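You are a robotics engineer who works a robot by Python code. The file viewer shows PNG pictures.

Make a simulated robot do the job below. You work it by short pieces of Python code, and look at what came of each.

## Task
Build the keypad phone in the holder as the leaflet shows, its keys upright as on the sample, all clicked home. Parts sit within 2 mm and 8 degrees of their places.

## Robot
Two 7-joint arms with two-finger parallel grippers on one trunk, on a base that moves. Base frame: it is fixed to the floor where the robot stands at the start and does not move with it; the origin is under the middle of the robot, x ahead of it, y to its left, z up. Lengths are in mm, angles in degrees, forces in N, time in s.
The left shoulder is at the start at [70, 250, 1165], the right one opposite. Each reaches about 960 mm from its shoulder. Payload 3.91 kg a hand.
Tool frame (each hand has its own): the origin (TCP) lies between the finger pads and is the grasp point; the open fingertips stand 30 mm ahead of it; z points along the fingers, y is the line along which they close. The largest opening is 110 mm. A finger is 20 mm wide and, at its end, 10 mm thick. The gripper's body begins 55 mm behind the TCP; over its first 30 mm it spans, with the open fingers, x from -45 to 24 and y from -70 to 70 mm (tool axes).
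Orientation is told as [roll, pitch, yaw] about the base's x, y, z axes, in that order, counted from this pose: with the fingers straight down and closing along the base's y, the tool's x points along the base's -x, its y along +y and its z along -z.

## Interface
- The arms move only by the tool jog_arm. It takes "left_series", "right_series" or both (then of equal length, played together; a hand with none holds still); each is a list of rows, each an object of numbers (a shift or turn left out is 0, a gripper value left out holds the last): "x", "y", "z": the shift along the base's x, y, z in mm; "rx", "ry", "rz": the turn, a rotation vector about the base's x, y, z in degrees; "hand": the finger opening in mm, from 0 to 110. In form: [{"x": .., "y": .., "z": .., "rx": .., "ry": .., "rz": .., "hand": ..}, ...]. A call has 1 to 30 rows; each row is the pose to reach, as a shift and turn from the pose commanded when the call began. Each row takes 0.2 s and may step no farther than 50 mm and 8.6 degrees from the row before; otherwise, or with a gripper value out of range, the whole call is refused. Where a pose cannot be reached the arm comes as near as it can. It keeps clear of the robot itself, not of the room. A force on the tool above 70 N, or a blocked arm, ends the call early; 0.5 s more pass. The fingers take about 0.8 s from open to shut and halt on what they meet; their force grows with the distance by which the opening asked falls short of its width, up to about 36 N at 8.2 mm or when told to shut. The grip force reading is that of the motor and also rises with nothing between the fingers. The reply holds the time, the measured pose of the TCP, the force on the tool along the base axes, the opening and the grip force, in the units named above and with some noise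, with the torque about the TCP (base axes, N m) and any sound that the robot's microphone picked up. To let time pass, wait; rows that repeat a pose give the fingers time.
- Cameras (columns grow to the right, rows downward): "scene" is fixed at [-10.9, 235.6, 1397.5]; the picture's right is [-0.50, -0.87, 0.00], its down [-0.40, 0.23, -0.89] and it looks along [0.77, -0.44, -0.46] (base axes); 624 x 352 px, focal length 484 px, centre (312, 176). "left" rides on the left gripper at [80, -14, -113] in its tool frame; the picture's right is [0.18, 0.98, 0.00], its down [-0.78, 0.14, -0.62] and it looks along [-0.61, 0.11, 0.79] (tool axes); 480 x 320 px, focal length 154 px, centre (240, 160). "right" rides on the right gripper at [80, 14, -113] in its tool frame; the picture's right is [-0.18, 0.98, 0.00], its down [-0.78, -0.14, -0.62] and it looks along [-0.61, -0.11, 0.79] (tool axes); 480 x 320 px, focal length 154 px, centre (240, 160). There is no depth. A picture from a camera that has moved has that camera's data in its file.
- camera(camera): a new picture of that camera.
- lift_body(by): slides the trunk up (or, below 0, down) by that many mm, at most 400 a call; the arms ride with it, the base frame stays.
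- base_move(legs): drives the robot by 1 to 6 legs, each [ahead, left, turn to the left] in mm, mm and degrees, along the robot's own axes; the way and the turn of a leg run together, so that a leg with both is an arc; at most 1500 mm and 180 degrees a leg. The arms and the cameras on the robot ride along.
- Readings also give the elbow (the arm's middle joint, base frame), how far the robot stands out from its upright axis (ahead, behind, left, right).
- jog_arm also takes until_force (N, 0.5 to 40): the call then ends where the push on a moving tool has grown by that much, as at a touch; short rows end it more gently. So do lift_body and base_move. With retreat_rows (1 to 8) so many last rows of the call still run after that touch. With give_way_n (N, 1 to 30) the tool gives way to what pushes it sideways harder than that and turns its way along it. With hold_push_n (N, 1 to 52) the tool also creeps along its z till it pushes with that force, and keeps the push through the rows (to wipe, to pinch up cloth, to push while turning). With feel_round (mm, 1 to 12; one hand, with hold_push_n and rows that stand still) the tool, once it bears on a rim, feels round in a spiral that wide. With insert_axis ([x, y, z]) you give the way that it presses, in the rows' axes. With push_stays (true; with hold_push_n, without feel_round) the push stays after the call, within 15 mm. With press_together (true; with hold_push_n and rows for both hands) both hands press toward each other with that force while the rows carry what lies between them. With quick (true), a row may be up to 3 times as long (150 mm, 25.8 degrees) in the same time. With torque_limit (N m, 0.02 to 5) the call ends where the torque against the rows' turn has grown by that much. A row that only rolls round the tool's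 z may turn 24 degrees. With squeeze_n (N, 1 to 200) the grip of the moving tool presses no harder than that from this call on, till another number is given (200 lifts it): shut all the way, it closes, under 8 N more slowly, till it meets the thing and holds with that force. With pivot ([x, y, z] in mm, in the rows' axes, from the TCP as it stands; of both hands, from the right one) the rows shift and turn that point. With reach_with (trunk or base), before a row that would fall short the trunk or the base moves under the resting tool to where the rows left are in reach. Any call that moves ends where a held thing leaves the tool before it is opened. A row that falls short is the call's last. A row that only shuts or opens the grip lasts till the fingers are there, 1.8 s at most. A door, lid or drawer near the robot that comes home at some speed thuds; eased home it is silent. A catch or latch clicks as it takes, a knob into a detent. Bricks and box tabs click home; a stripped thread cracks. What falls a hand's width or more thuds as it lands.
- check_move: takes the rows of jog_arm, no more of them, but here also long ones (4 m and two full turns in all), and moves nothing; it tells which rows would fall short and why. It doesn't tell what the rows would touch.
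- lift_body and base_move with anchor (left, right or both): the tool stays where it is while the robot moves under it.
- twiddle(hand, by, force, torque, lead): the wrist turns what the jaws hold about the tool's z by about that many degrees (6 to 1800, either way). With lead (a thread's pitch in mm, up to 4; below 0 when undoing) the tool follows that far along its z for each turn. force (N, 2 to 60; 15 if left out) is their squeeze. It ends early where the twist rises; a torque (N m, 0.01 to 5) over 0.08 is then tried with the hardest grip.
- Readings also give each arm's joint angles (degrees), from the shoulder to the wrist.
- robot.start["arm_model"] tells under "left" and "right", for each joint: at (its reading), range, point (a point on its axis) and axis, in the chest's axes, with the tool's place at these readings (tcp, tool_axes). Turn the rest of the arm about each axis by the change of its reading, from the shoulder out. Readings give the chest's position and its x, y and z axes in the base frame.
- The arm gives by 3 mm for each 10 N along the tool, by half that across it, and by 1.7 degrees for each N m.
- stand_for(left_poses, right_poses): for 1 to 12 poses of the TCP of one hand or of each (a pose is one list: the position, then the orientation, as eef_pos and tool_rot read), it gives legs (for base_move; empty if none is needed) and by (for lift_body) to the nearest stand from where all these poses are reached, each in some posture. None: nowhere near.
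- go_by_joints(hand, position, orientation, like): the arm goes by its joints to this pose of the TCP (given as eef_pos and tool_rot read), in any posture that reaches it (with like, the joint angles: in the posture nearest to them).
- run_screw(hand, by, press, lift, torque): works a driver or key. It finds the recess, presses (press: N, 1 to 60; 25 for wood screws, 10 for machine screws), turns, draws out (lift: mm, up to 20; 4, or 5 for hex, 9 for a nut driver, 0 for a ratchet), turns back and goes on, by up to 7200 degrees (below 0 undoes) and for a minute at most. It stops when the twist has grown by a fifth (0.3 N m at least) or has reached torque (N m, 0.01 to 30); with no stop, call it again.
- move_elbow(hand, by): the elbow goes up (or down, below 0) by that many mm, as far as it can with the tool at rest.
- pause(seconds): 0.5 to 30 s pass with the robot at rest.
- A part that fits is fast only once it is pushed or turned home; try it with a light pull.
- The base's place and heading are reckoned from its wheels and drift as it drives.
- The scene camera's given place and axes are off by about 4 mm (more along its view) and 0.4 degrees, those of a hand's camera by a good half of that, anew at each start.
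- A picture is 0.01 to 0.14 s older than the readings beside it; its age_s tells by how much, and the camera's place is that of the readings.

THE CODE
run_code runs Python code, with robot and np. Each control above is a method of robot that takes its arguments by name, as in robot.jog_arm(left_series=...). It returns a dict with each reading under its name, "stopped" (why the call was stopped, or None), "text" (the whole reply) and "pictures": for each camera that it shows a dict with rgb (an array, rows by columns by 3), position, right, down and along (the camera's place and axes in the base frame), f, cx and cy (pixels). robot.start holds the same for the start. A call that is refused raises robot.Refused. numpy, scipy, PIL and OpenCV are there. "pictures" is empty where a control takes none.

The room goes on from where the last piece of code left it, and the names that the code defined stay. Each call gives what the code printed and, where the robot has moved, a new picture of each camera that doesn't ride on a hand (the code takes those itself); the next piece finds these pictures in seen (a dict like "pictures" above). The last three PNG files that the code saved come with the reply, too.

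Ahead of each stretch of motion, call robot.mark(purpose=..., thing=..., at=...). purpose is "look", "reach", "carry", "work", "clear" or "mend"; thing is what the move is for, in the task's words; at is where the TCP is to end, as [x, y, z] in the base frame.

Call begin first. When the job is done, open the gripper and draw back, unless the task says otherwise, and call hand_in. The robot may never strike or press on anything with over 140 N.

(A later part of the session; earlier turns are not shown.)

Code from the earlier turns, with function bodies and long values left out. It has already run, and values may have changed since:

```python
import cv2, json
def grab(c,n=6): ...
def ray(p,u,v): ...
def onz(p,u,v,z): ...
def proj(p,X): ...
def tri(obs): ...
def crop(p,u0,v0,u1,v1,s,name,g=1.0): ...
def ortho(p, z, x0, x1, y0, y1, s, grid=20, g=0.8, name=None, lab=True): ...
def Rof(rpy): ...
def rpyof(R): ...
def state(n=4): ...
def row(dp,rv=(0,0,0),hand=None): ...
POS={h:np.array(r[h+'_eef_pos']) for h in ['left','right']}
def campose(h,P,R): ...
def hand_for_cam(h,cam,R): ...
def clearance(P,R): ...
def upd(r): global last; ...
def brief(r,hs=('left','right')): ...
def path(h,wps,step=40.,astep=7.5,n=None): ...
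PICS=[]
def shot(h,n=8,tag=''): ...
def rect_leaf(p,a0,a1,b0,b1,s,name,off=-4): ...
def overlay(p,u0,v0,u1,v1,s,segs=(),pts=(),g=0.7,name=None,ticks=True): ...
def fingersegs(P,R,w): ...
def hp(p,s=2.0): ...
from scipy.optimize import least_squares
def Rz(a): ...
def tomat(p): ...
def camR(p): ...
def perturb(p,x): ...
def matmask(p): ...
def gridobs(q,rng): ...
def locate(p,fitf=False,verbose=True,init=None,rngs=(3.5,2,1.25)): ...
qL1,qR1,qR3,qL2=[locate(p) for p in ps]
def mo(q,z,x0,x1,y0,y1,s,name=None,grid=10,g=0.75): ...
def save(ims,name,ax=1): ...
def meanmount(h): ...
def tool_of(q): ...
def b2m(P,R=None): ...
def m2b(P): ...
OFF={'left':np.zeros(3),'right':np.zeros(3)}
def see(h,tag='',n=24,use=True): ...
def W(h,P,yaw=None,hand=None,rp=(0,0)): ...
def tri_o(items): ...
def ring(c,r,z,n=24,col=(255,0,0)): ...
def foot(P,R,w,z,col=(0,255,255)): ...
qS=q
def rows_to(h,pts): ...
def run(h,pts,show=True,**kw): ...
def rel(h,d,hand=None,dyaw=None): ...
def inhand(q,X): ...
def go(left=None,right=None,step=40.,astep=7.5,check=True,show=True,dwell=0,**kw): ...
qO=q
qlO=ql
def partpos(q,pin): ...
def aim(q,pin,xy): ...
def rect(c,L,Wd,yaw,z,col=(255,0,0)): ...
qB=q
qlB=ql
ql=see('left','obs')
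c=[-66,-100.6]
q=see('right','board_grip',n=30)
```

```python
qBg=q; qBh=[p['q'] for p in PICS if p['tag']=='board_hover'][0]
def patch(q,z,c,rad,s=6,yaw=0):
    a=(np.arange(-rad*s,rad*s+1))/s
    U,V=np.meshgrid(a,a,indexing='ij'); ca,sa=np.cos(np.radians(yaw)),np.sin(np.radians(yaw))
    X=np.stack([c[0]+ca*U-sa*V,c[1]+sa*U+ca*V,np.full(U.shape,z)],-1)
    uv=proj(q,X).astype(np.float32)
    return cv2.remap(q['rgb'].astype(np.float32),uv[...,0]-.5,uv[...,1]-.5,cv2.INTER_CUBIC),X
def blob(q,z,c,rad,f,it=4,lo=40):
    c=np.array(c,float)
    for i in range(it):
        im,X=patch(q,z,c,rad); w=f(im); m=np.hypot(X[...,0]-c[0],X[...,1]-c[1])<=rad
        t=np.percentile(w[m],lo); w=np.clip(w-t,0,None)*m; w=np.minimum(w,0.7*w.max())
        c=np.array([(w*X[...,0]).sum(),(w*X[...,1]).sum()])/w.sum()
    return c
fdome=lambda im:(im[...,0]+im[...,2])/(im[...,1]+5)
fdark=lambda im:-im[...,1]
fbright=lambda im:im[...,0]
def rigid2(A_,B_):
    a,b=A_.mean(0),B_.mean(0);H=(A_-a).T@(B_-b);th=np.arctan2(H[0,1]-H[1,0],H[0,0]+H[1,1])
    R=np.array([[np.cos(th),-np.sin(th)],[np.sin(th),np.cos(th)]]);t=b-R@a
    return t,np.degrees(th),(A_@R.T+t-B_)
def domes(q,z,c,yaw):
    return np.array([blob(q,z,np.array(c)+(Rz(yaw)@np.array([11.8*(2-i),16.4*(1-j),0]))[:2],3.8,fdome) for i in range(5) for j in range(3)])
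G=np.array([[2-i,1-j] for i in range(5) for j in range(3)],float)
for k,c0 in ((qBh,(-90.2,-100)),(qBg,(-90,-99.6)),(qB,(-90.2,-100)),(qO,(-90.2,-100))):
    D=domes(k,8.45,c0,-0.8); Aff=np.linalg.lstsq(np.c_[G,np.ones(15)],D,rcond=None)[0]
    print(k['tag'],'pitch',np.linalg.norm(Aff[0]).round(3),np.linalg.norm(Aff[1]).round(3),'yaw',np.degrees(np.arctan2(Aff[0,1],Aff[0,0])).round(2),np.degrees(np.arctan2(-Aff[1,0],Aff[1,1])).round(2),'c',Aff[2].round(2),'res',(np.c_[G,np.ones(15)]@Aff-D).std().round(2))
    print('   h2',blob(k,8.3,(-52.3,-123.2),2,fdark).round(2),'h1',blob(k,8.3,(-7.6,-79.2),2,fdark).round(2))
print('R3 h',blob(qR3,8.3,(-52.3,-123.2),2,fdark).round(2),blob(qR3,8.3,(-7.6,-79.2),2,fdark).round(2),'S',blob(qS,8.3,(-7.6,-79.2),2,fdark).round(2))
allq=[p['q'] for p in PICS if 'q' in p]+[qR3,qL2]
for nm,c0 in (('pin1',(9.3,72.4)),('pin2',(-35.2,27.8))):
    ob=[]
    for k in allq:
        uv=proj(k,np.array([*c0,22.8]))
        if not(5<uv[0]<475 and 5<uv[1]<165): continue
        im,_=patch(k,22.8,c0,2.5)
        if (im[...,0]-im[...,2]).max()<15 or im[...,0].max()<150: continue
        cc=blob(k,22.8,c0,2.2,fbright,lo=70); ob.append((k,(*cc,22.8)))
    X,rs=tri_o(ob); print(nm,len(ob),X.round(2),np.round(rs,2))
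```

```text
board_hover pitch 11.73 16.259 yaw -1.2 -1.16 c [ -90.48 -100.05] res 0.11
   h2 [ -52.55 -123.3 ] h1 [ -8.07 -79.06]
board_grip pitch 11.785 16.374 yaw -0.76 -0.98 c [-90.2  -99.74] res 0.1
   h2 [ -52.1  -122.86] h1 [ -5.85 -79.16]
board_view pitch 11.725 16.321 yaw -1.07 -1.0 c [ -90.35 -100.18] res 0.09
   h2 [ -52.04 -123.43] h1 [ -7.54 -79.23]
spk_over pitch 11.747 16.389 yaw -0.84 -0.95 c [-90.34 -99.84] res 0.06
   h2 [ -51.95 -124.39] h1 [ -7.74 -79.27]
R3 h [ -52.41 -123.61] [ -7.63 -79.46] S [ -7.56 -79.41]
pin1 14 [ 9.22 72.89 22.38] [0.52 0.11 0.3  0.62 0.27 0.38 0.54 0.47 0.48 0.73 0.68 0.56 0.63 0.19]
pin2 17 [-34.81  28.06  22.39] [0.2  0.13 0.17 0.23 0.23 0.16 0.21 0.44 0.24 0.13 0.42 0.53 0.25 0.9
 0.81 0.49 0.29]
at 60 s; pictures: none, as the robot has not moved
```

```python
brd_in=inhand(qBg,[-90.2,-99.74,8.45]);print(brd_in)
robot.mark(purpose='carry',thing='circuit board',at=m2b([-49.5,50,50]).tolist())
r=go(right=[W('right',[-66,-98,58],-0.7,rp=(-0.2,0)),W('right',[-62,-60,72],-0.4,rp=(-0.2,0)),W('right',[-50,40,70],0.2,rp=(-0.2,0)),W('right',[-49.55,50.1,57],0.2,rp=(-0.2,0))],step=30,dwell=2)
q=see('right','board_over');ql=see('left','obs')
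def boardpose(q,z,c,yaw=0):
    D=domes(q,z,c,yaw); t,th,res=rigid2(G*[11.76,16.36],D); return t,th,res.std()
bp=partpos(q,brd_in);print(bp)
for k in (q,ql): print(boardpose(k,bp[2],bp[:2]))
save([mo(q,bp[2],-125,25,10,90,8,g=0.8),mo(ql,bp[2],-125,25,10,90,8,g=0.8)],'a.png')
```

```text
[23.68302931  0.08746037 28.93245685]
t 62.5 stopped: None
  right [672.2, -66.7, 918.1] [0.3, 0.1, 3.7] F [0.1, -0.3, -0.7] M [0.01, 0.0, -0.01] w 51.2 gf 13.3 J [77.3, 29.3, -84.1, 110.5, -100.6, 93.2, -103.4]
  >> right joints allow a turn about the tool's z of: [280.0, -70.0]
right board_over n 208 mad 0.154 x [ 1.34 -0.67  0.76  0.08 -0.08  0.02] sd [0.18 0.14 0.09 0.03 0.06 0.01]
  tcp(mat) [-49.8   48.72  57.1 ] rpy [ 0.37 -0.05  0.16] | seen-cmd [ 4.5  -2.48 -1.39] [ 0.57 -0.05 -0.04] | seen-read [ 2.21 -1.69 -4.96]
left obs n 161 mad 0.098 x [-0.42 -1.36  1.77 -0.05  0.    0.03] sd [0.28 0.3  0.18 0.08 0.08 0.03]
  tcp(mat) [-30.72 228.65  82.7 ] rpy [-0.08  0.25 -0.09] | seen-cmd [ 0.28 -0.05 -6.3 ] [-0.08  0.25 -0.09] | seen-read [ 2.69 -2.27 -4.26]
[-73.46011819  48.92933231  28.14708233]
(array([-73.49120374,  48.87548559]), np.float64(-0.0027117694634836084), np.float64(0.11961335932840592))
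(array([-73.0030572 ,  49.28602686]), np.float64(1.2825309642443206), np.float64(1.384992286480473))
at 63 s; pictures: scene, a.png
```

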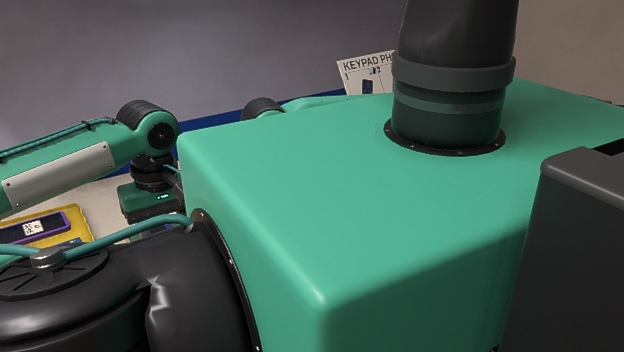

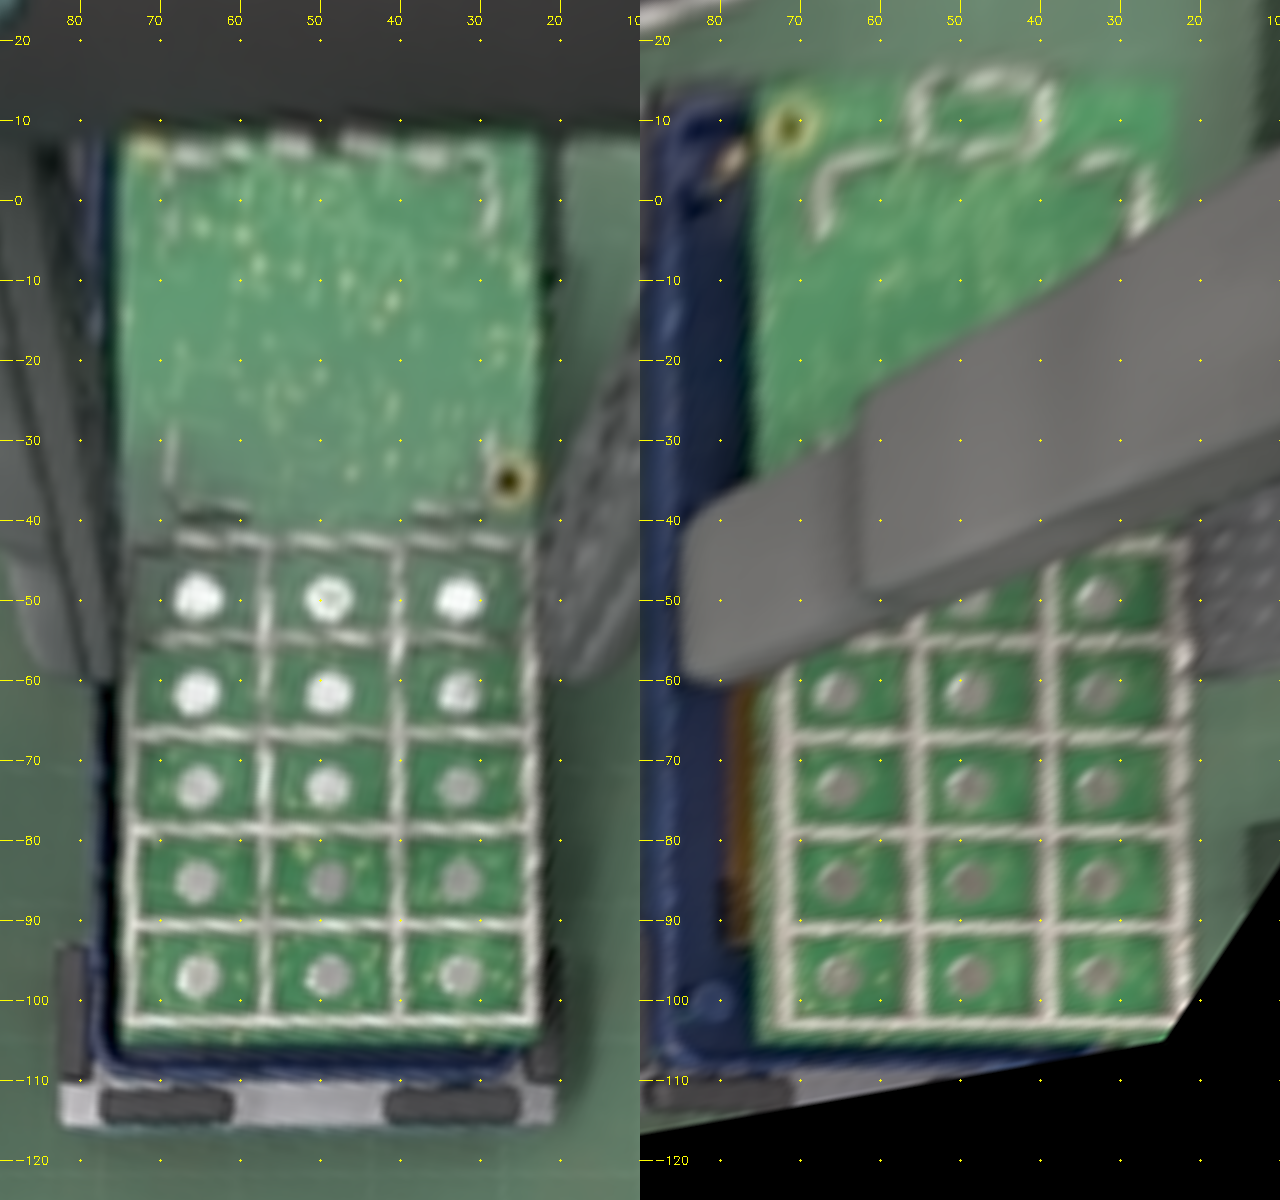

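```python
c=aim(q,brd_in,[-73.15,50.35])
r=run('right',[W('right',c+[z]) for z in (55.5,54.2,54.2)],until_force=2)
q=see('right','board_over2')
bp=partpos(q,brd_in);print(bp,boardpose(q,bp[2],bp[:2]))
```

```text
t 63.3 stopped: None
  right [671.3, -65.1, 914.1] [0.3, 0.1, 3.7] F [1.1, 0.0, -0.6] M [-0.03, 0.02, 0.04] w 51.2 gf 13.7 J [77.2, 28.9, -84.3, 110.3, -100.8, 93.0, -103.3]
  >> right joints allow a turn about the tool's z of: [280.0, -70.0]
right board_over2 n 202 mad 0.142 x [ 1.34 -1.57  1.17  0.2  -0.05 -0.1 ] sd [0.17 0.13 0.09 0.03 0.06 0.01]
  tcp(mat) [-49.9   50.89  54.66] rpy [ 0.35 -0.01  0.16] | seen-cmd [ 4.1  -1.73 -0.93] [ 0.55 -0.01 -0.04] | seen-read [ 2.92 -1.18 -3.4 ]
[-73.57311832  51.0863489   25.72245383] (array([-73.60625046,  51.02617894]), np.float64(-0.0015507866610263567), np.float64(0.12318986539585904))
at 63 s; pictures: scene
```

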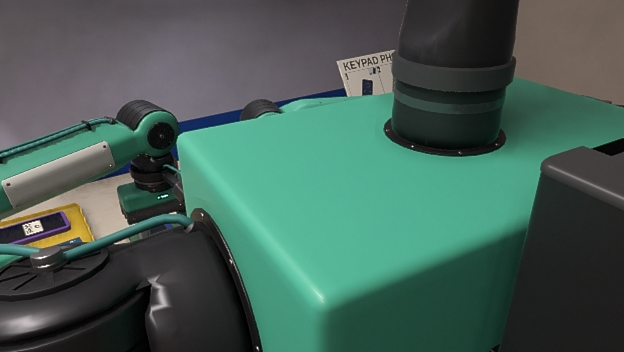

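```python
OFF['right']=np.array([4.3,-1.85,-1.2])
c=aim(q,brd_in,[-73.15,50.35])
r=run('right',[W('right',c+[z]) for z in np.arange(54,45.9,-0.7)],until_force=2.5)
q=see('right','board_down');ql=see('left','obs')
bp=partpos(q,brd_in);print(bp,boardpose(q,bp[2],bp[:2]))
save([mo(q,bp[2],-125,25,10,90,8,g=0.8),mo(ql,bp[2],-125,25,10,90,8,g=0.8)],'a.png')
```

```text
t 66.4 stopped: stopped in row 12 (right hand): the force on the tool changed by as much as was asked; the commanded pose now lies on the row's line, as far along as the tool got
  right [673.1, -65.0, 908.5] [0.1, 0.1, 3.7] F [0.4, -0.3, -0.2] M [-0.03, 0.01, -0.02] w 51.2 gf 13.9 J [76.8, 28.8, -84.7, 109.9, -101.4, 92.8, -103.5]
  >> right joints allow a turn about the tool's z of: [280.0, -70.0]
  >> heard: snap
  >> stopped in row 12 (right hand): the force on the tool changed by as much as was asked; the commanded pose now lies on the row's line, as far along as the tool got
right board_down n 204 mad 0.167 x [ 0.3   0.08  0.13  0.07 -0.13  0.01] sd [0.16 0.12 0.08 0.03 0.06 0.01]
  tcp(mat) [-48.95  50.8   48.45] rpy [0.11 0.01 0.14] | seen-cmd [ 4.82 -1.2  -4.01] [ 0.31  0.01 -0.06] | seen-read [ 2.06 -1.26 -4.01]
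left obs n 160 mad 0.116 x [-0.37 -1.5   1.8  -0.04  0.02  0.03] sd [0.28 0.3  0.18 0.08 0.08 0.03]
  tcp(mat) [-30.72 228.44  82.7 ] rpy [-0.06  0.27 -0.09] | seen-cmd [ 0.28 -0.26 -6.3 ] [-0.06  0.27 -0.09] | seen-read [ 2.7  -2.38 -4.26]
[-72.63557765  50.88068931  19.51882609] (array([-72.69575692,  50.77049078]), np.float64(0.03177736409166026), np.float64(0.13512398033545295))
at 66 s; pictures: scene, a.png
```

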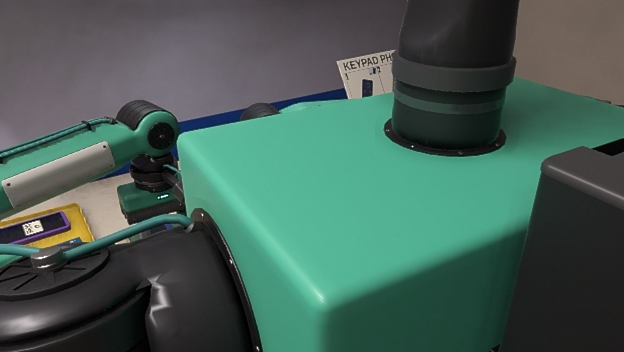

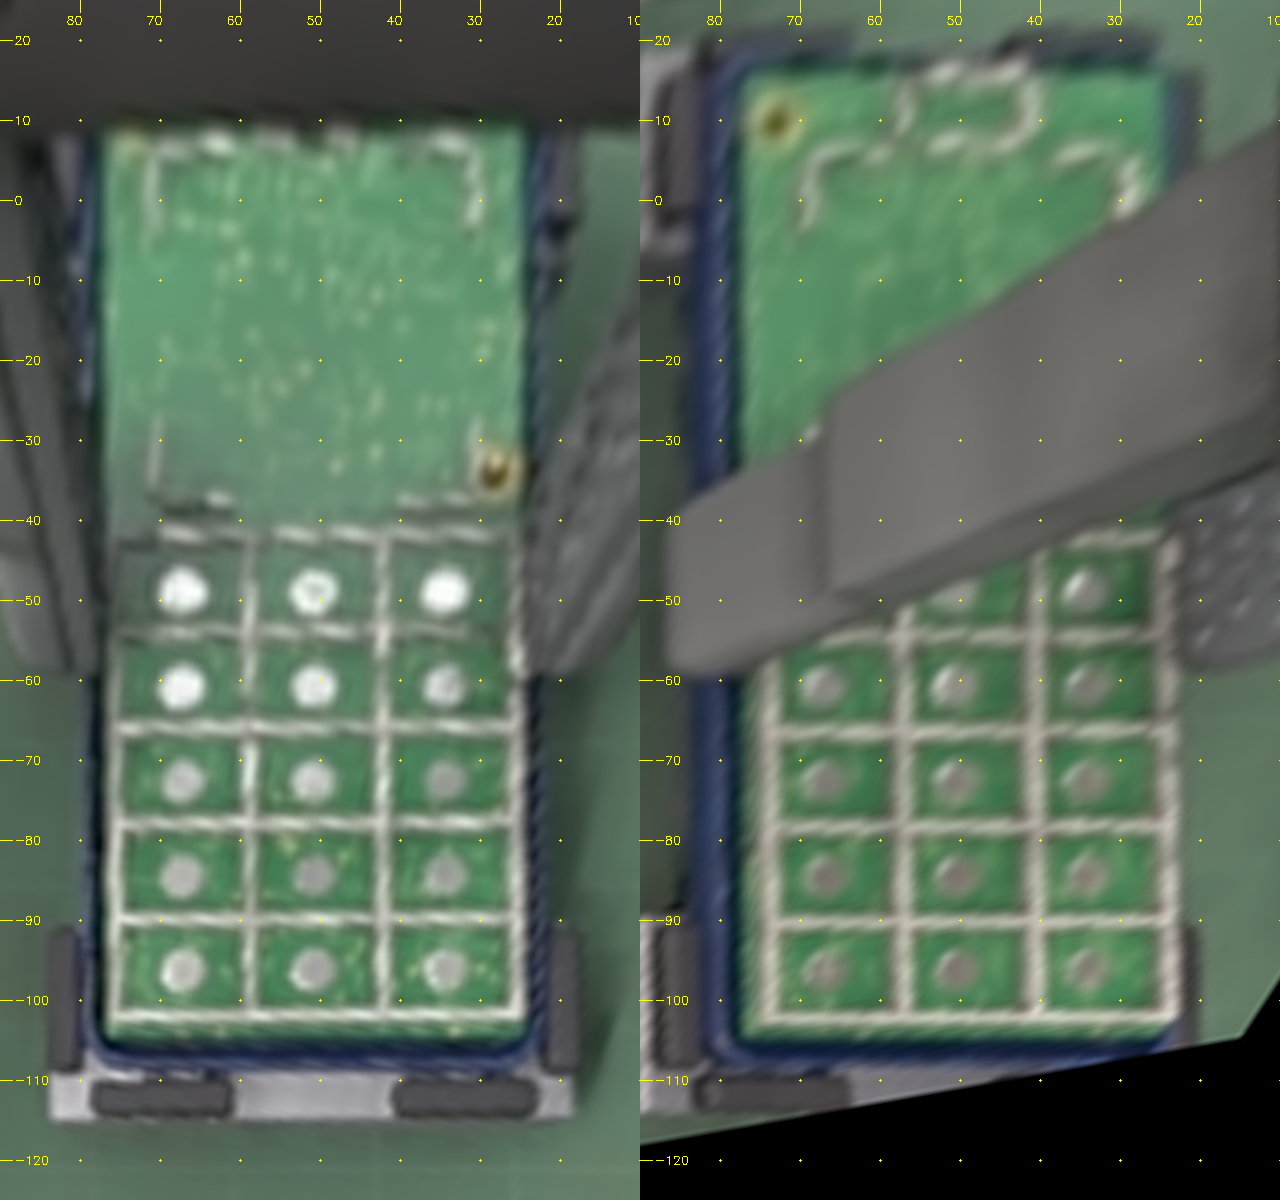

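```python
qBd=q
robot.mark(purpose='work',thing='circuit board: light pull',at=POS['right'].tolist())
r=run('right',[rel('right',[0,0,d]) for d in (0.7,1.5,1.5,1.5)])
q=see('right','board_pull',use=False); print(boardpose(q,19.5,(-72.7,50.8)))
```

```text
t 67.3 stopped: None
  right [672.8, -64.1, 909.7] [0.1, 0.1, 3.7] F [-0.5, -0.4, -1.3] M [0.01, -0.02, -0.03] w 51.2 gf 13.0 J [76.8, 28.9, -84.6, 110.0, -101.3, 92.8, -103.4]
  >> right joints allow a turn about the tool's z of: [280.0, -70.0]
right board_pull n 205 mad 0.173 x [ 1.88 -1.23 -1.19  0.16 -0.12 -0.04] sd [0.16 0.12 0.09 0.02 0.05 0.01]
  tcp(mat) [-49.35  50.64  49.53] rpy [ 0.16 -0.06  0.15] | seen-cmd [ 4.42 -1.36 -4.44] [ 0.36 -0.06 -0.05] | seen-read [ 1.9  -2.33 -4.14]
(array([-72.66782263,  50.53329911]), np.float64(0.035129800298789246), np.float64(0.2108014157589178))
at 67 s; pictures: scene
```

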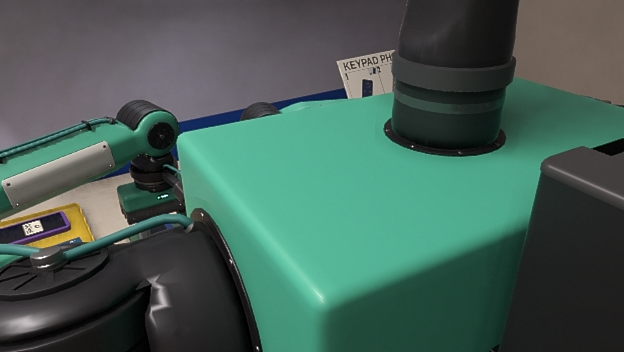

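```python
ql0=ql; pl=shot('left',24,'pullobs'); ql1=dict(ql0); ql1['rgb']=pl['rgb']
a=mo(ql0,19.5,-125,25,10,95,8,g=0.7);b=mo(ql1,19.5,-125,25,10,95,8,g=0.7)
d=np.clip(128+(b.astype(float)-a)*4,0,255).astype(np.uint8)
save([a,b,d],'a.png')
```

```text
at 67 s; pictures: none, as the robot has not moved
```

View /workdir/runs/start0/a.png

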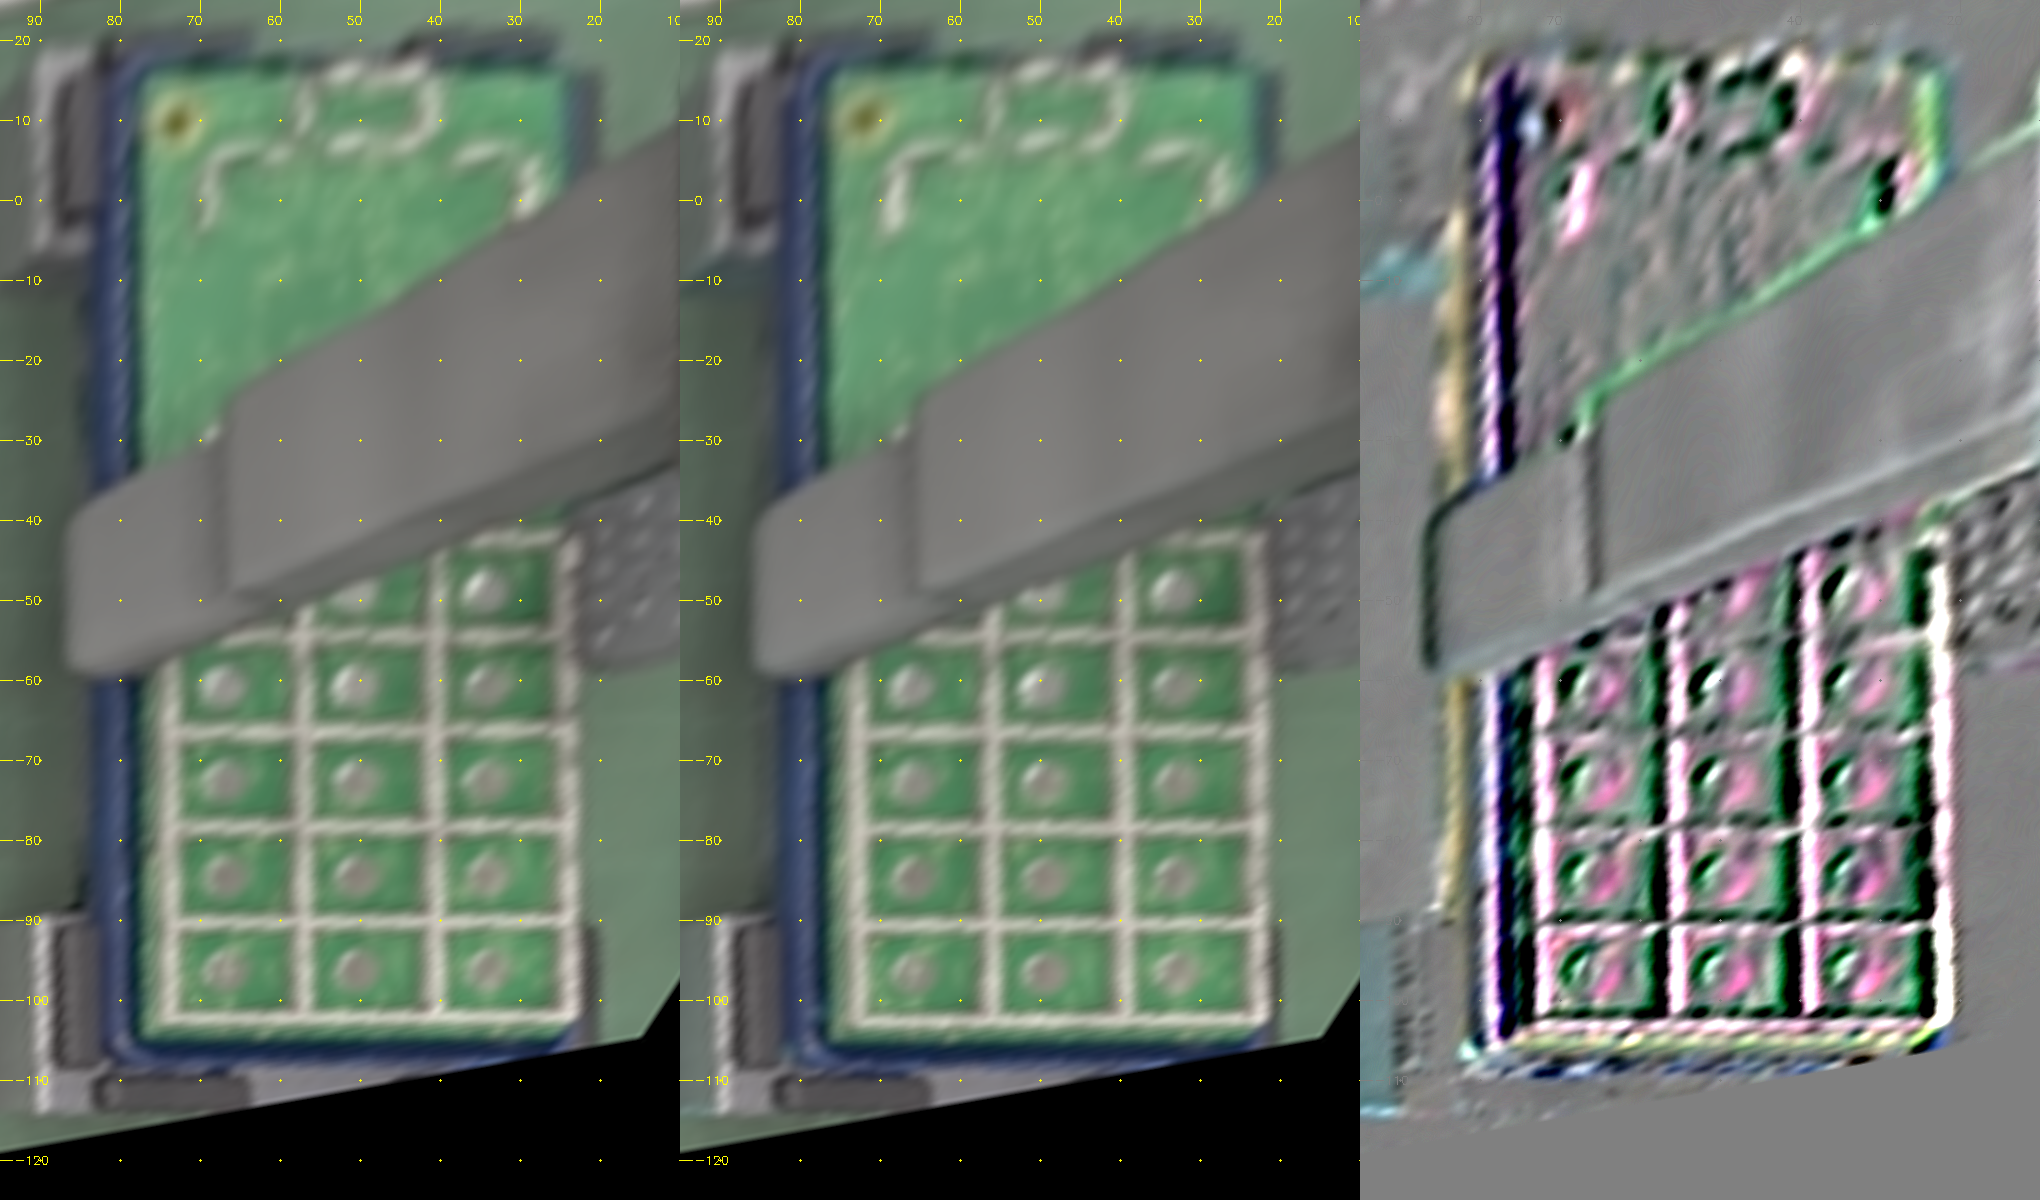

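```python
robot.mark(purpose='clear',thing='circuit board',at=m2b([-49,50.5,50]).tolist())
r=run('right',[rel('right',[0,0,-1.2]),rel('right',[0,0,-2]),rel('right',[0,0,-1.8],60)])
save([mo(qlO,3,25,155,45,115,6.5),mo(qR3,3,25,155,45,115,6.5),mo(qlB,3,25,155,45,115,6.5),mo(qL1,3,25,155,45,115,6.5)],'a.png')
```

```text
t 68.4 stopped: None
  right [672.5, -65.9, 908.1] [0.1, 0.2, 3.7] F [-1.1, 0.0, 0.3] M [-0.02, 0.0, 0.02] w 60.2 gf 0.0 J [76.7, 28.9, -84.7, 109.8, -101.3, 92.7, -103.7]
  >> right joints allow a turn about the tool's z of: [280.0, -70.0]
at 68 s; pictures: scene, a.png
```

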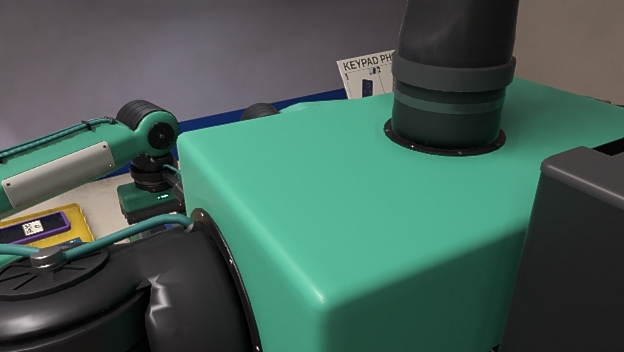

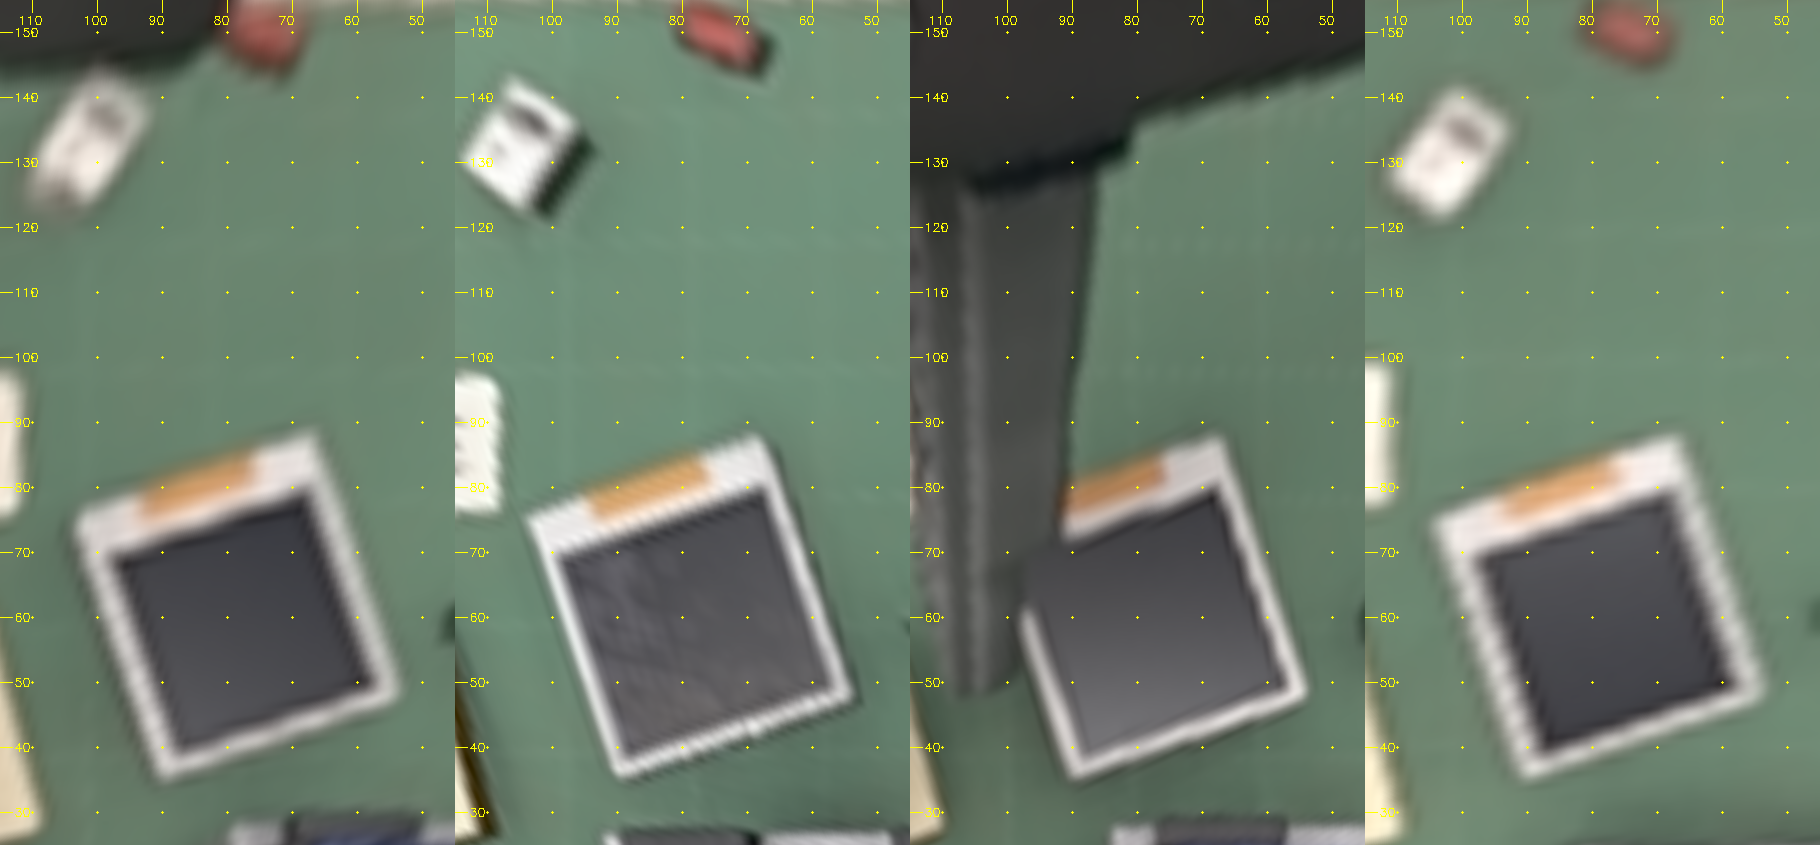

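```python
OFF['left']=np.array([0.5,-1.0,-5.5]);OFF['right']=np.array([4.6,-1.4,-4.0])
robot.mark(purpose='reach',thing='display',at=m2b([62.5,79,31.5]).tolist())
r=go(right=[W('right',[-49,49,72],0,60),W('right',[-42,-10,85],0,45),W('right',[-25,-122,85],0,24)],
     left=[W('left',[-20,215,84],2,48),W('left',[50,120,65],15,44),W('left',[62.5,79,44],19,43)],step=32,dwell=1)
ql=see('left','disp_hover');q=see('right','obs')
overlay(ql,170,80,320,180,11,fingersegs(ql['TP'],ql['TR'],ql['w'])+rect((61.6,78.7),42,38,19,3)+foot(ql['TP'],ql['TR'],43,0),name='a.png')
print(boardpose(q,19.6,(-72.7,50.6)))
save([mo(q,21,-50,22,18,82,13,g=0.8),mo(ql,21,-50,22,18,82,13,g=0.8)],'b.png')
```

```text
t 71.1 stopped: None
  left [781.2, -30.2, 905.0] [0.3, 0.3, 22.2] F [0.4, -0.4, -0.3] M [0.0, 0.0, 0.0] w 43.6 gf 0.0 J [77.6, 11.2, -82.3, 80.6, 77.2, -93.2, 90.5]
  right [705.0, -234.3, 944.2] [0.1, -0.1, 3.4] F [0.0, 0.1, -0.4] M [0.02, 0.03, 0.02] w 24.1 gf 0.0 J [78.6, 50.3, -80.2, 111.7, -96.6, 93.4, -122.8]
  >> left joints allow a turn about the tool's z of: [260.0, -80.0]
  >> right joints allow a turn about the tool's z of: [300.0, -50.0]
left disp_hover n 229 mad 0.189 x [ 0.02 -2.38  0.65 -0.1   0.05 -0.  ] sd [0.15 0.12 0.04 0.03 0.05 0.01]
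  tcp(mat) [62.29 78.05 45.51] rpy [ 0.12  0.33 18.8 ] | seen-cmd [ 0.29 -1.95 -3.99] [ 0.12  0.33 -0.2 ] | seen-read [ 3.3  -2.24 -3.46]
right obs n 167 mad 0.136 x [ 0.18 -0.86  0.58  0.14 -0.08  0.1 ] sd [0.25 0.15 0.17 0.04 0.07 0.02]
  tcp(mat) [ -26.06 -121.43   83.64] rpy [ 0.34 -0.21 -0.13] | seen-cmd [ 3.54 -0.83 -5.36] [ 0.34 -0.21 -0.13] | seen-read [ 3.29 -2.57 -4.52]
(array([-73.08711386,  50.06458283]), np.float64(0.07775886017625283), np.float64(0.08807569416534264))
at 71 s; pictures: scene, a.png, b.png
```

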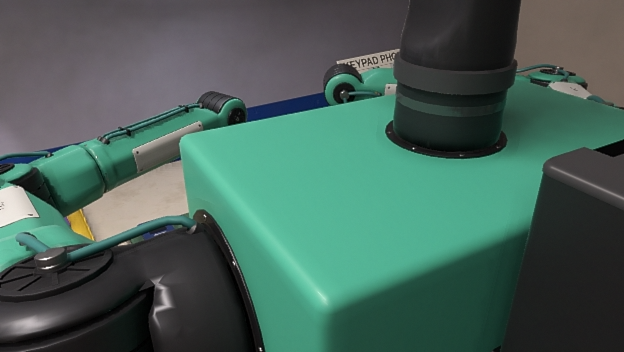

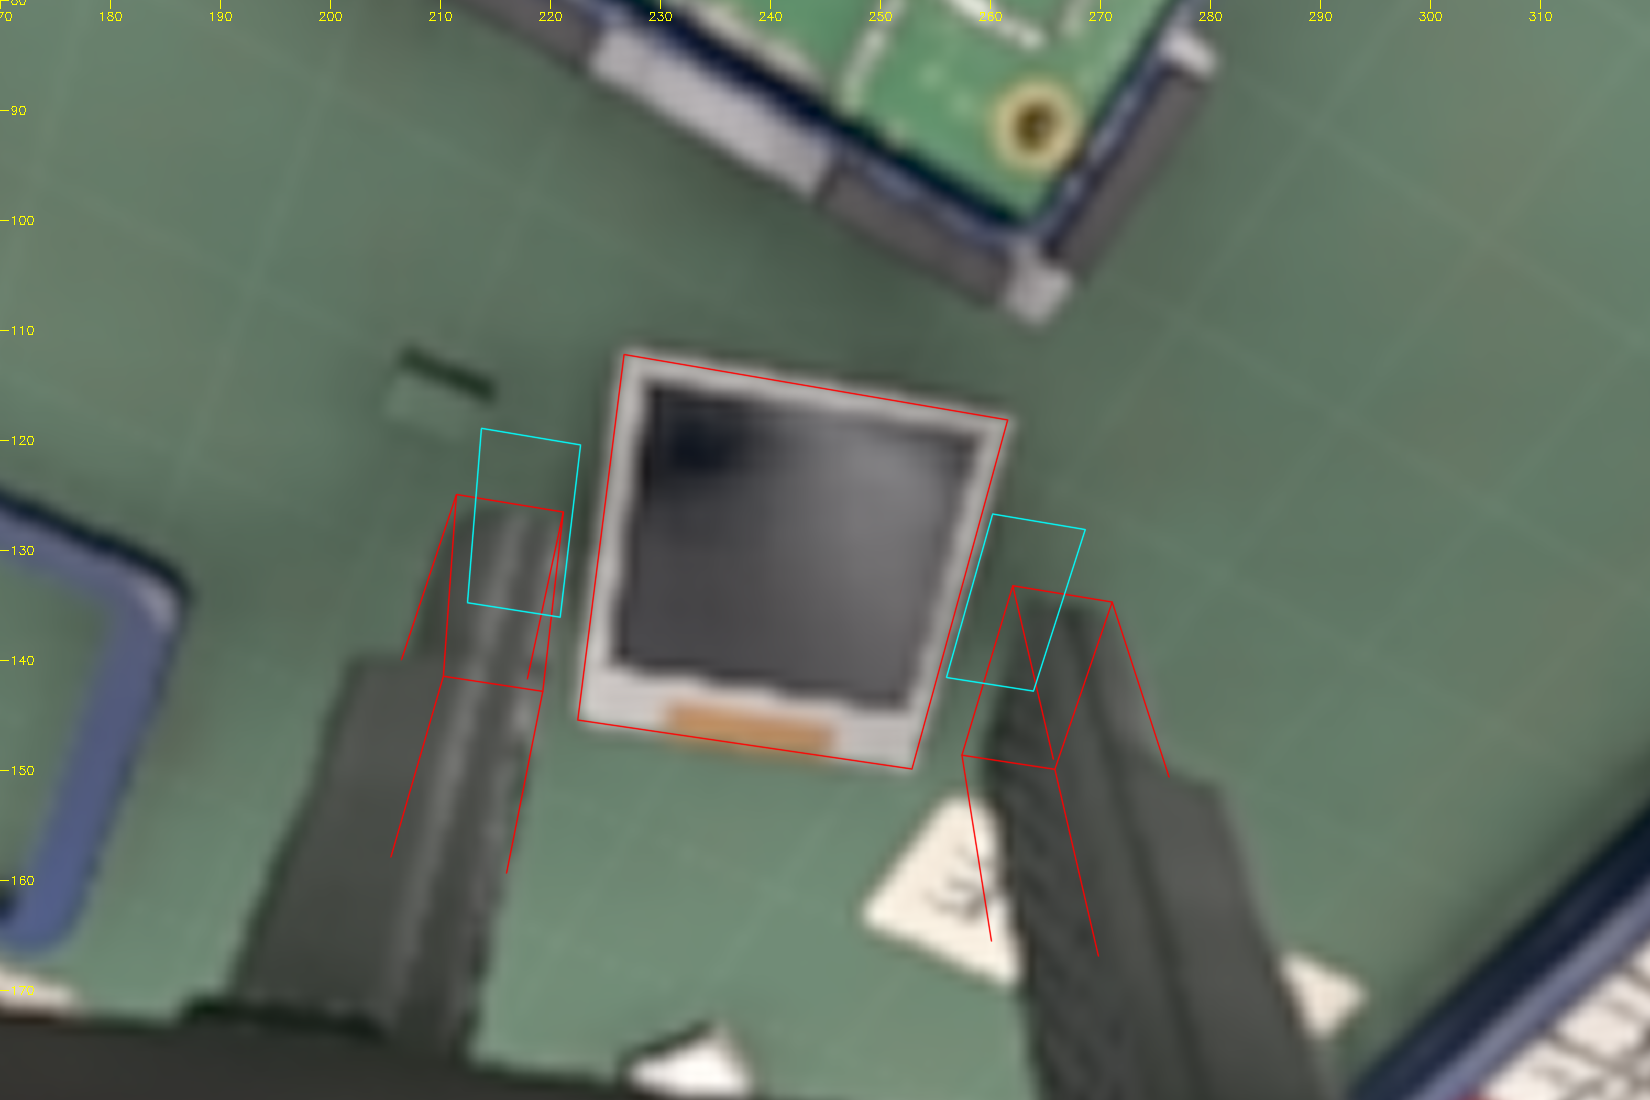

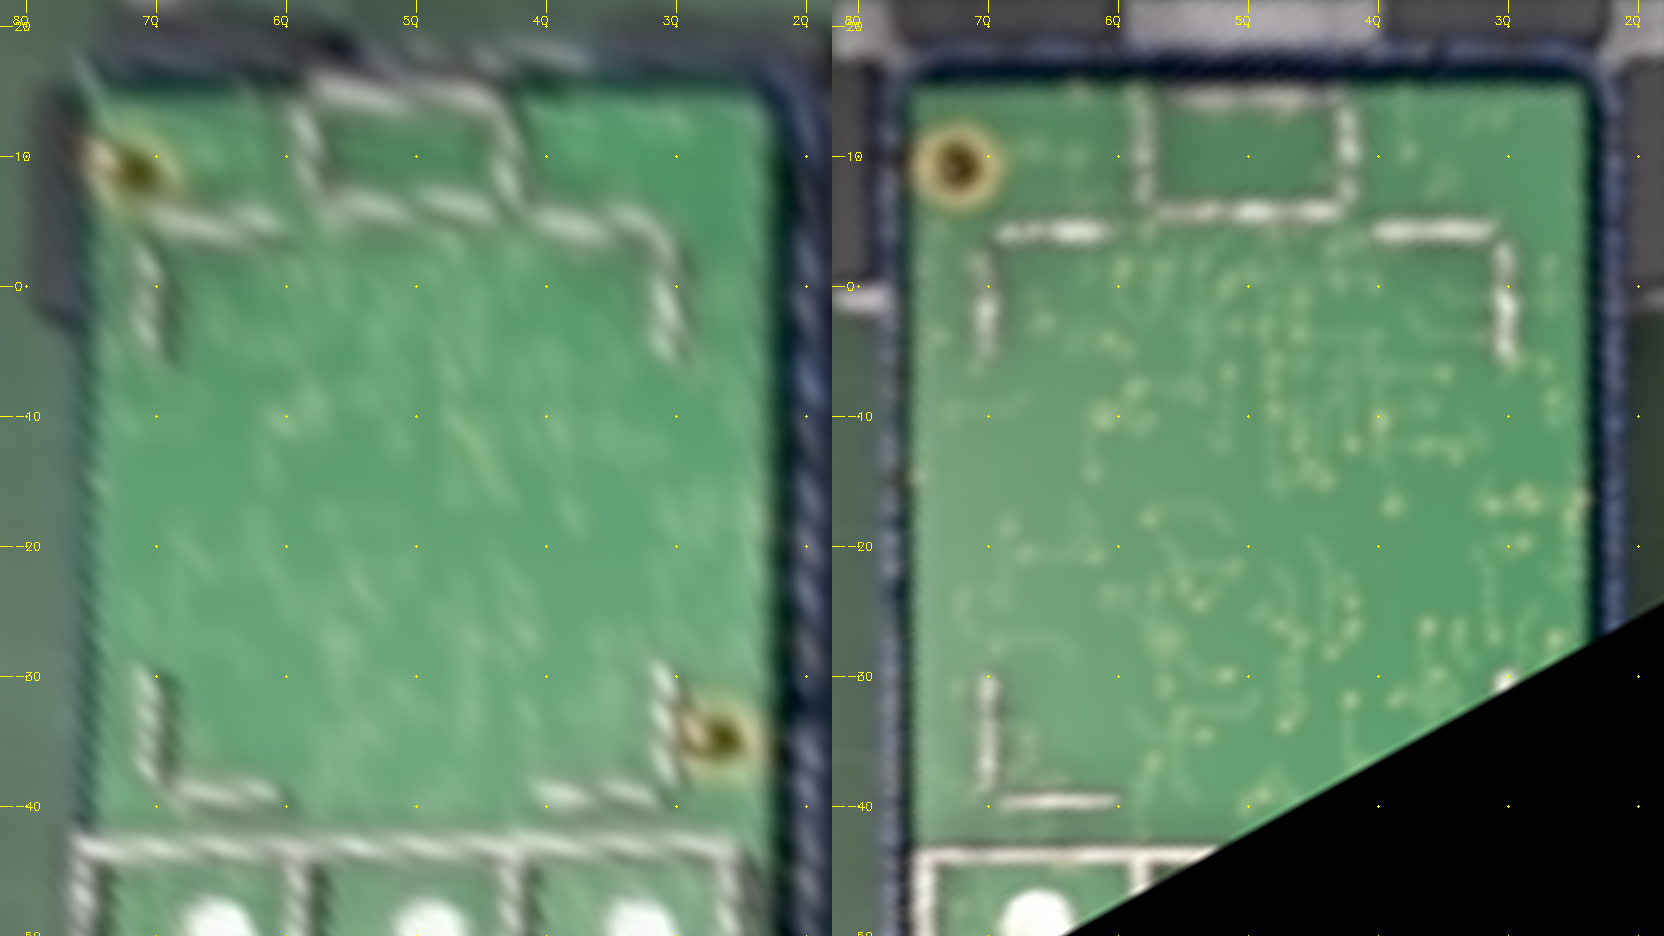

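```python
qlD=ql
OFF['left']=np.array([0.3,-1.6,-4.3])
c=[62.3,78.3]
r=run('left',[W('left',c+[z],19.1,rp=(-0.1,-0.2)) for z in (40,35.5,32.5,31.1,31.1)],until_force=2.5)
ql=see('left','disp_low')
```

```text
t 72.4 stopped: None
  left [782.4, -28.8, 890.4] [-0.2, 0.0, 22.1] F [-0.3, -0.3, 0.1] M [-0.01, -0.01, 0.02] w 43.6 gf 0.0 J [76.4, 11.4, -82.8, 80.5, 75.9, -91.9, 90.3]
  >> left joints allow a turn about the tool's z of: [260.0, -90.0]
left disp_low n 201 mad 0.176 x [ 0.53 -4.15  0.5  -0.09  0.04 -0.08] sd [0.15 0.12 0.05 0.03 0.05 0.01]
  tcp(mat) [62.82 79.43 30.2 ] rpy [-0.16  0.11 18.81] | seen-cmd [ 0.82 -0.47 -5.2 ] [-0.06  0.31 -0.29] | seen-read [ 2.55 -2.18 -4.16]
at 72 s; pictures: scene
```

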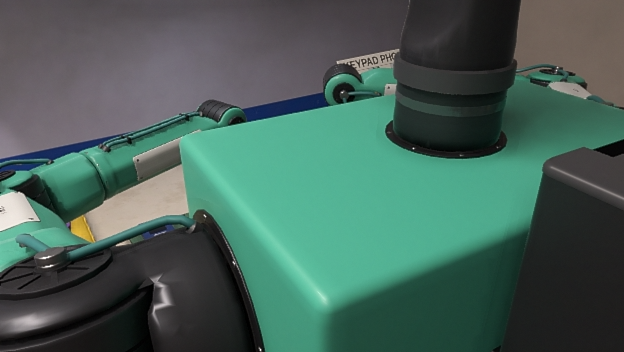

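```python
r=run('left',[rel('left',[0,-0.5,0.5]),rel('left',[0,-0.5,0.5],0)],squeeze_n=12)
ql=see('left','disp_grip',n=30)
def edgefit(q,z,c,L,Wd,yaw,f,sides=(0,1,2,3),rng=1.6,margin=2.0,sign=1,iters=3,ret=False):
    """fit a rectangle of known size (L along yaw, Wd across); f(rgb) is high inside (sign=1)"""
    c=np.array(c,float)
    for it in range(iters):
        im,X=patch(q,z,c,int(max(L,Wd)/2+rng+3),s=6,yaw=yaw); g=f(im)*sign; n0=g.shape[0]//2; a=(np.arange(g.shape[0])-n0)/6
        rowsA=[];rowsb=[];offs={}
        for s_ in sides:
            ax=s_%2; sg=1 if s_<2 else -1; half=(L if ax==0 else Wd)/2; span=(Wd if ax==0 else L)/2-margin
            gg=g if ax==0 else g.T; d=-sg*np.gradient(cv2.GaussianBlur(gg,(0,0),1.5),axis=0)
            ii=np.where(abs(a-sg*half)<=rng)[0]; os_=[]
            for t in np.linspace(-span,span,max(3,int(span))):
                j=n0+int(round(t*6)); pr=d[ii,j-4:j+5].mean(1); k=pr.argmax()
                if k==0 or k==len(pr)-1: continue
                o=a[ii[k]]+0.5*(pr[k-1]-pr[k+1])/(pr[k-1]-2*pr[k]+pr[k+1])/6-sg*half
                rowsA.append([1,0,-t] if ax==0 else [0,1,t]);rowsb.append(o);os_.append(o)
            offs[s_]=np.round(np.median(os_),2) if os_ else None
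        A_=np.array(rowsA,float);b_=np.array(rowsb)
        x=least_squares(lambda x:np.r_[A_@x-b_,0.01*x],np.zeros(3),loss='soft_l1',f_scale=0.3).x
        c=c+(Rz(yaw)@[x[0],x[1],0])[:2]; yaw+=np.degrees(x[2])
    return c.round(2),round(yaw,2),offs
fwhite=lambda im:im[...,0]
print(edgefit(qlD,3,(61.6,78.7),42,38,19,fwhite))
print(edgefit(ql,3,(61.6,78.7),42,38,19,fwhite))
save([mo(ql,3,25,100,42,115,12)],'a.png')
```

```text
t 73.7 stopped: None
  left [781.8, -29.1, 892.1] [-0.2, -0.2, 22.2] F [-0.2, -0.5, 0.1] M [0.02, -0.01, 0.02] w 37.4 gf 10.2 J [76.5, 11.4, -82.8, 80.7, 75.7, -91.9, 90.4]
  >> left joints allow a turn about the tool's z of: [260.0, -90.0]
left disp_grip n 207 mad 0.168 x [ 0.94 -3.25  0.99 -0.06  0.01 -0.02] sd [0.14 0.12 0.06 0.03 0.05 0.01]
  tcp(mat) [62.97 79.38 31.11] rpy [-0.28 -0.06 18.82] | seen-cmd [ 0.97 -0.02 -4.79] [-0.18  0.14 -0.28] | seen-read [ 3.32 -1.97 -4.95]
(array([61.49, 78.75]), np.float64(18.79), {0: np.float64(0.31), 1: np.float64(0.23), 2: np.float64(-0.22), 3: np.float64(-0.31)})
(array([61.5 , 79.57]), np.float64(18.9), {0: np.float64(0.4), 1: np.float64(0.22), 2: np.float64(-0.28), 3: np.float64(-0.23)})
at 74 s; pictures: scene, a.png
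```

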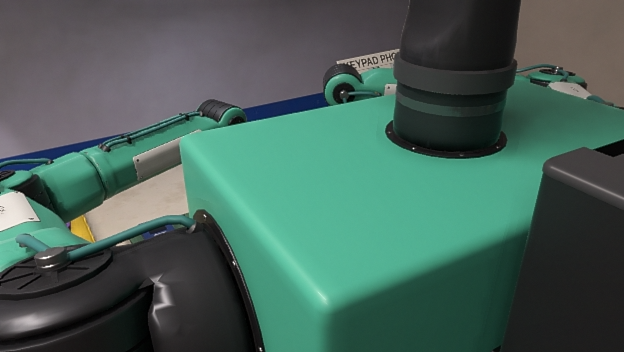

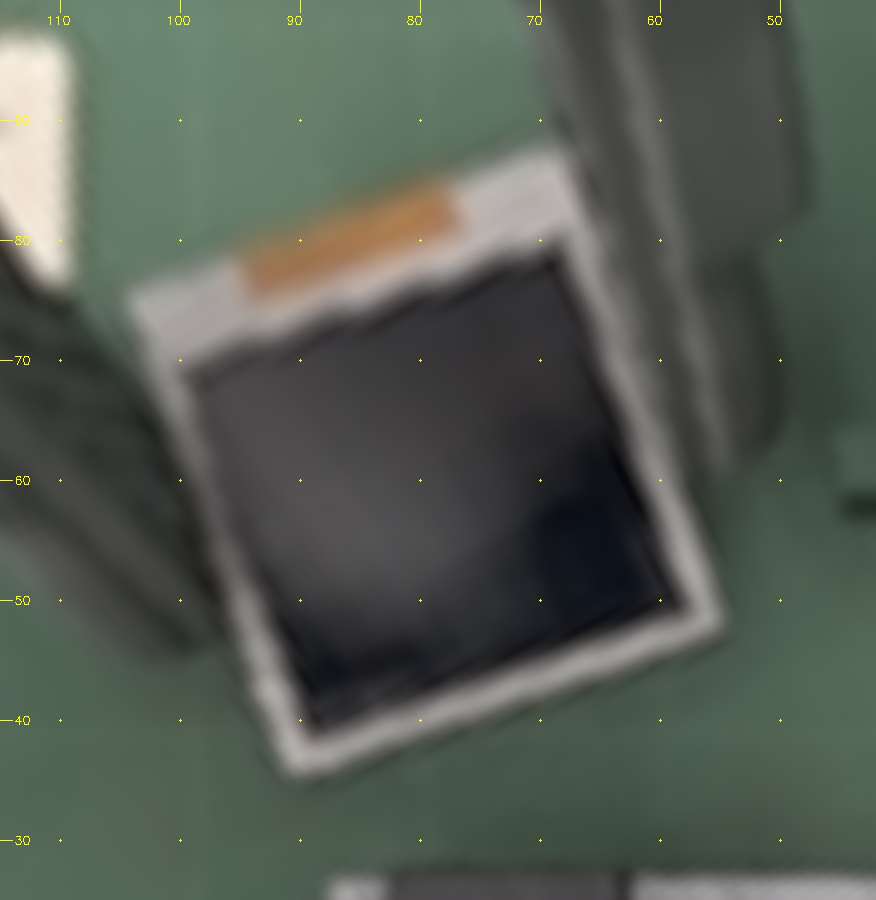

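```python
dsp_in=inhand(ql,[61.5,79.57,3]);print(dsp_in)
robot.mark(purpose='carry',thing='display',at=m2b([-19,50.8,51]).tolist())
rp=(0,0)
wps=[W('left',[62,79,56],14),W('left',[45,73,72],-40),W('left',[-10,55,70],-150),W('left',[-18.9,50.8,60],-180)]
try: r=go(left=wps,step=30,astep=15,dwell=1)
except robot.Refused as ex:
    print('refused',ex); r=go(left=wps,step=30,astep=8,dwell=1)
ql=see('left','disp_over');q=see('right','obs')
bp=partpos(ql,dsp_in);print(bp)
print(edgefit(ql,bp[2],bp[:2],42,38,0,fwhite))
save([mo(ql,bp[2],-50,22,18,82,13,g=0.8),mo(q,bp[2],-50,22,18,82,13,g=0.8)],'a.png')
```

```text
[ 1.35939323  0.78641906 28.10486232]
Traceback (most recent call last):
  File "code59", line 6, in <module>
    try: r=go(left=wps,step=30,astep=15,dwell=1)
           ~~^^^^^^^^^^^^^^^^^^^^^^^^^^^^^^^^^^^
  File "code25", line 11, in go
    if 'every row is in reach' not in t: raise RuntimeError('NOT MOVED: '+t)
                                         ^^^^^^^^^^^^^^^^^^^^^^^^^^^^^^^^^^^
RuntimeError: NOT MOVED: left hand would fall short: row 14, 15, 16 (row 14: joint 3, 7 at its end (1 is at the shoulder); short by 2.0 mm and 72.0 degrees; another posture of the arm reaches the last pose; with reach_with the robot looks for a place from which the rows are in reach)
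at 74 s; pictures: scene
```

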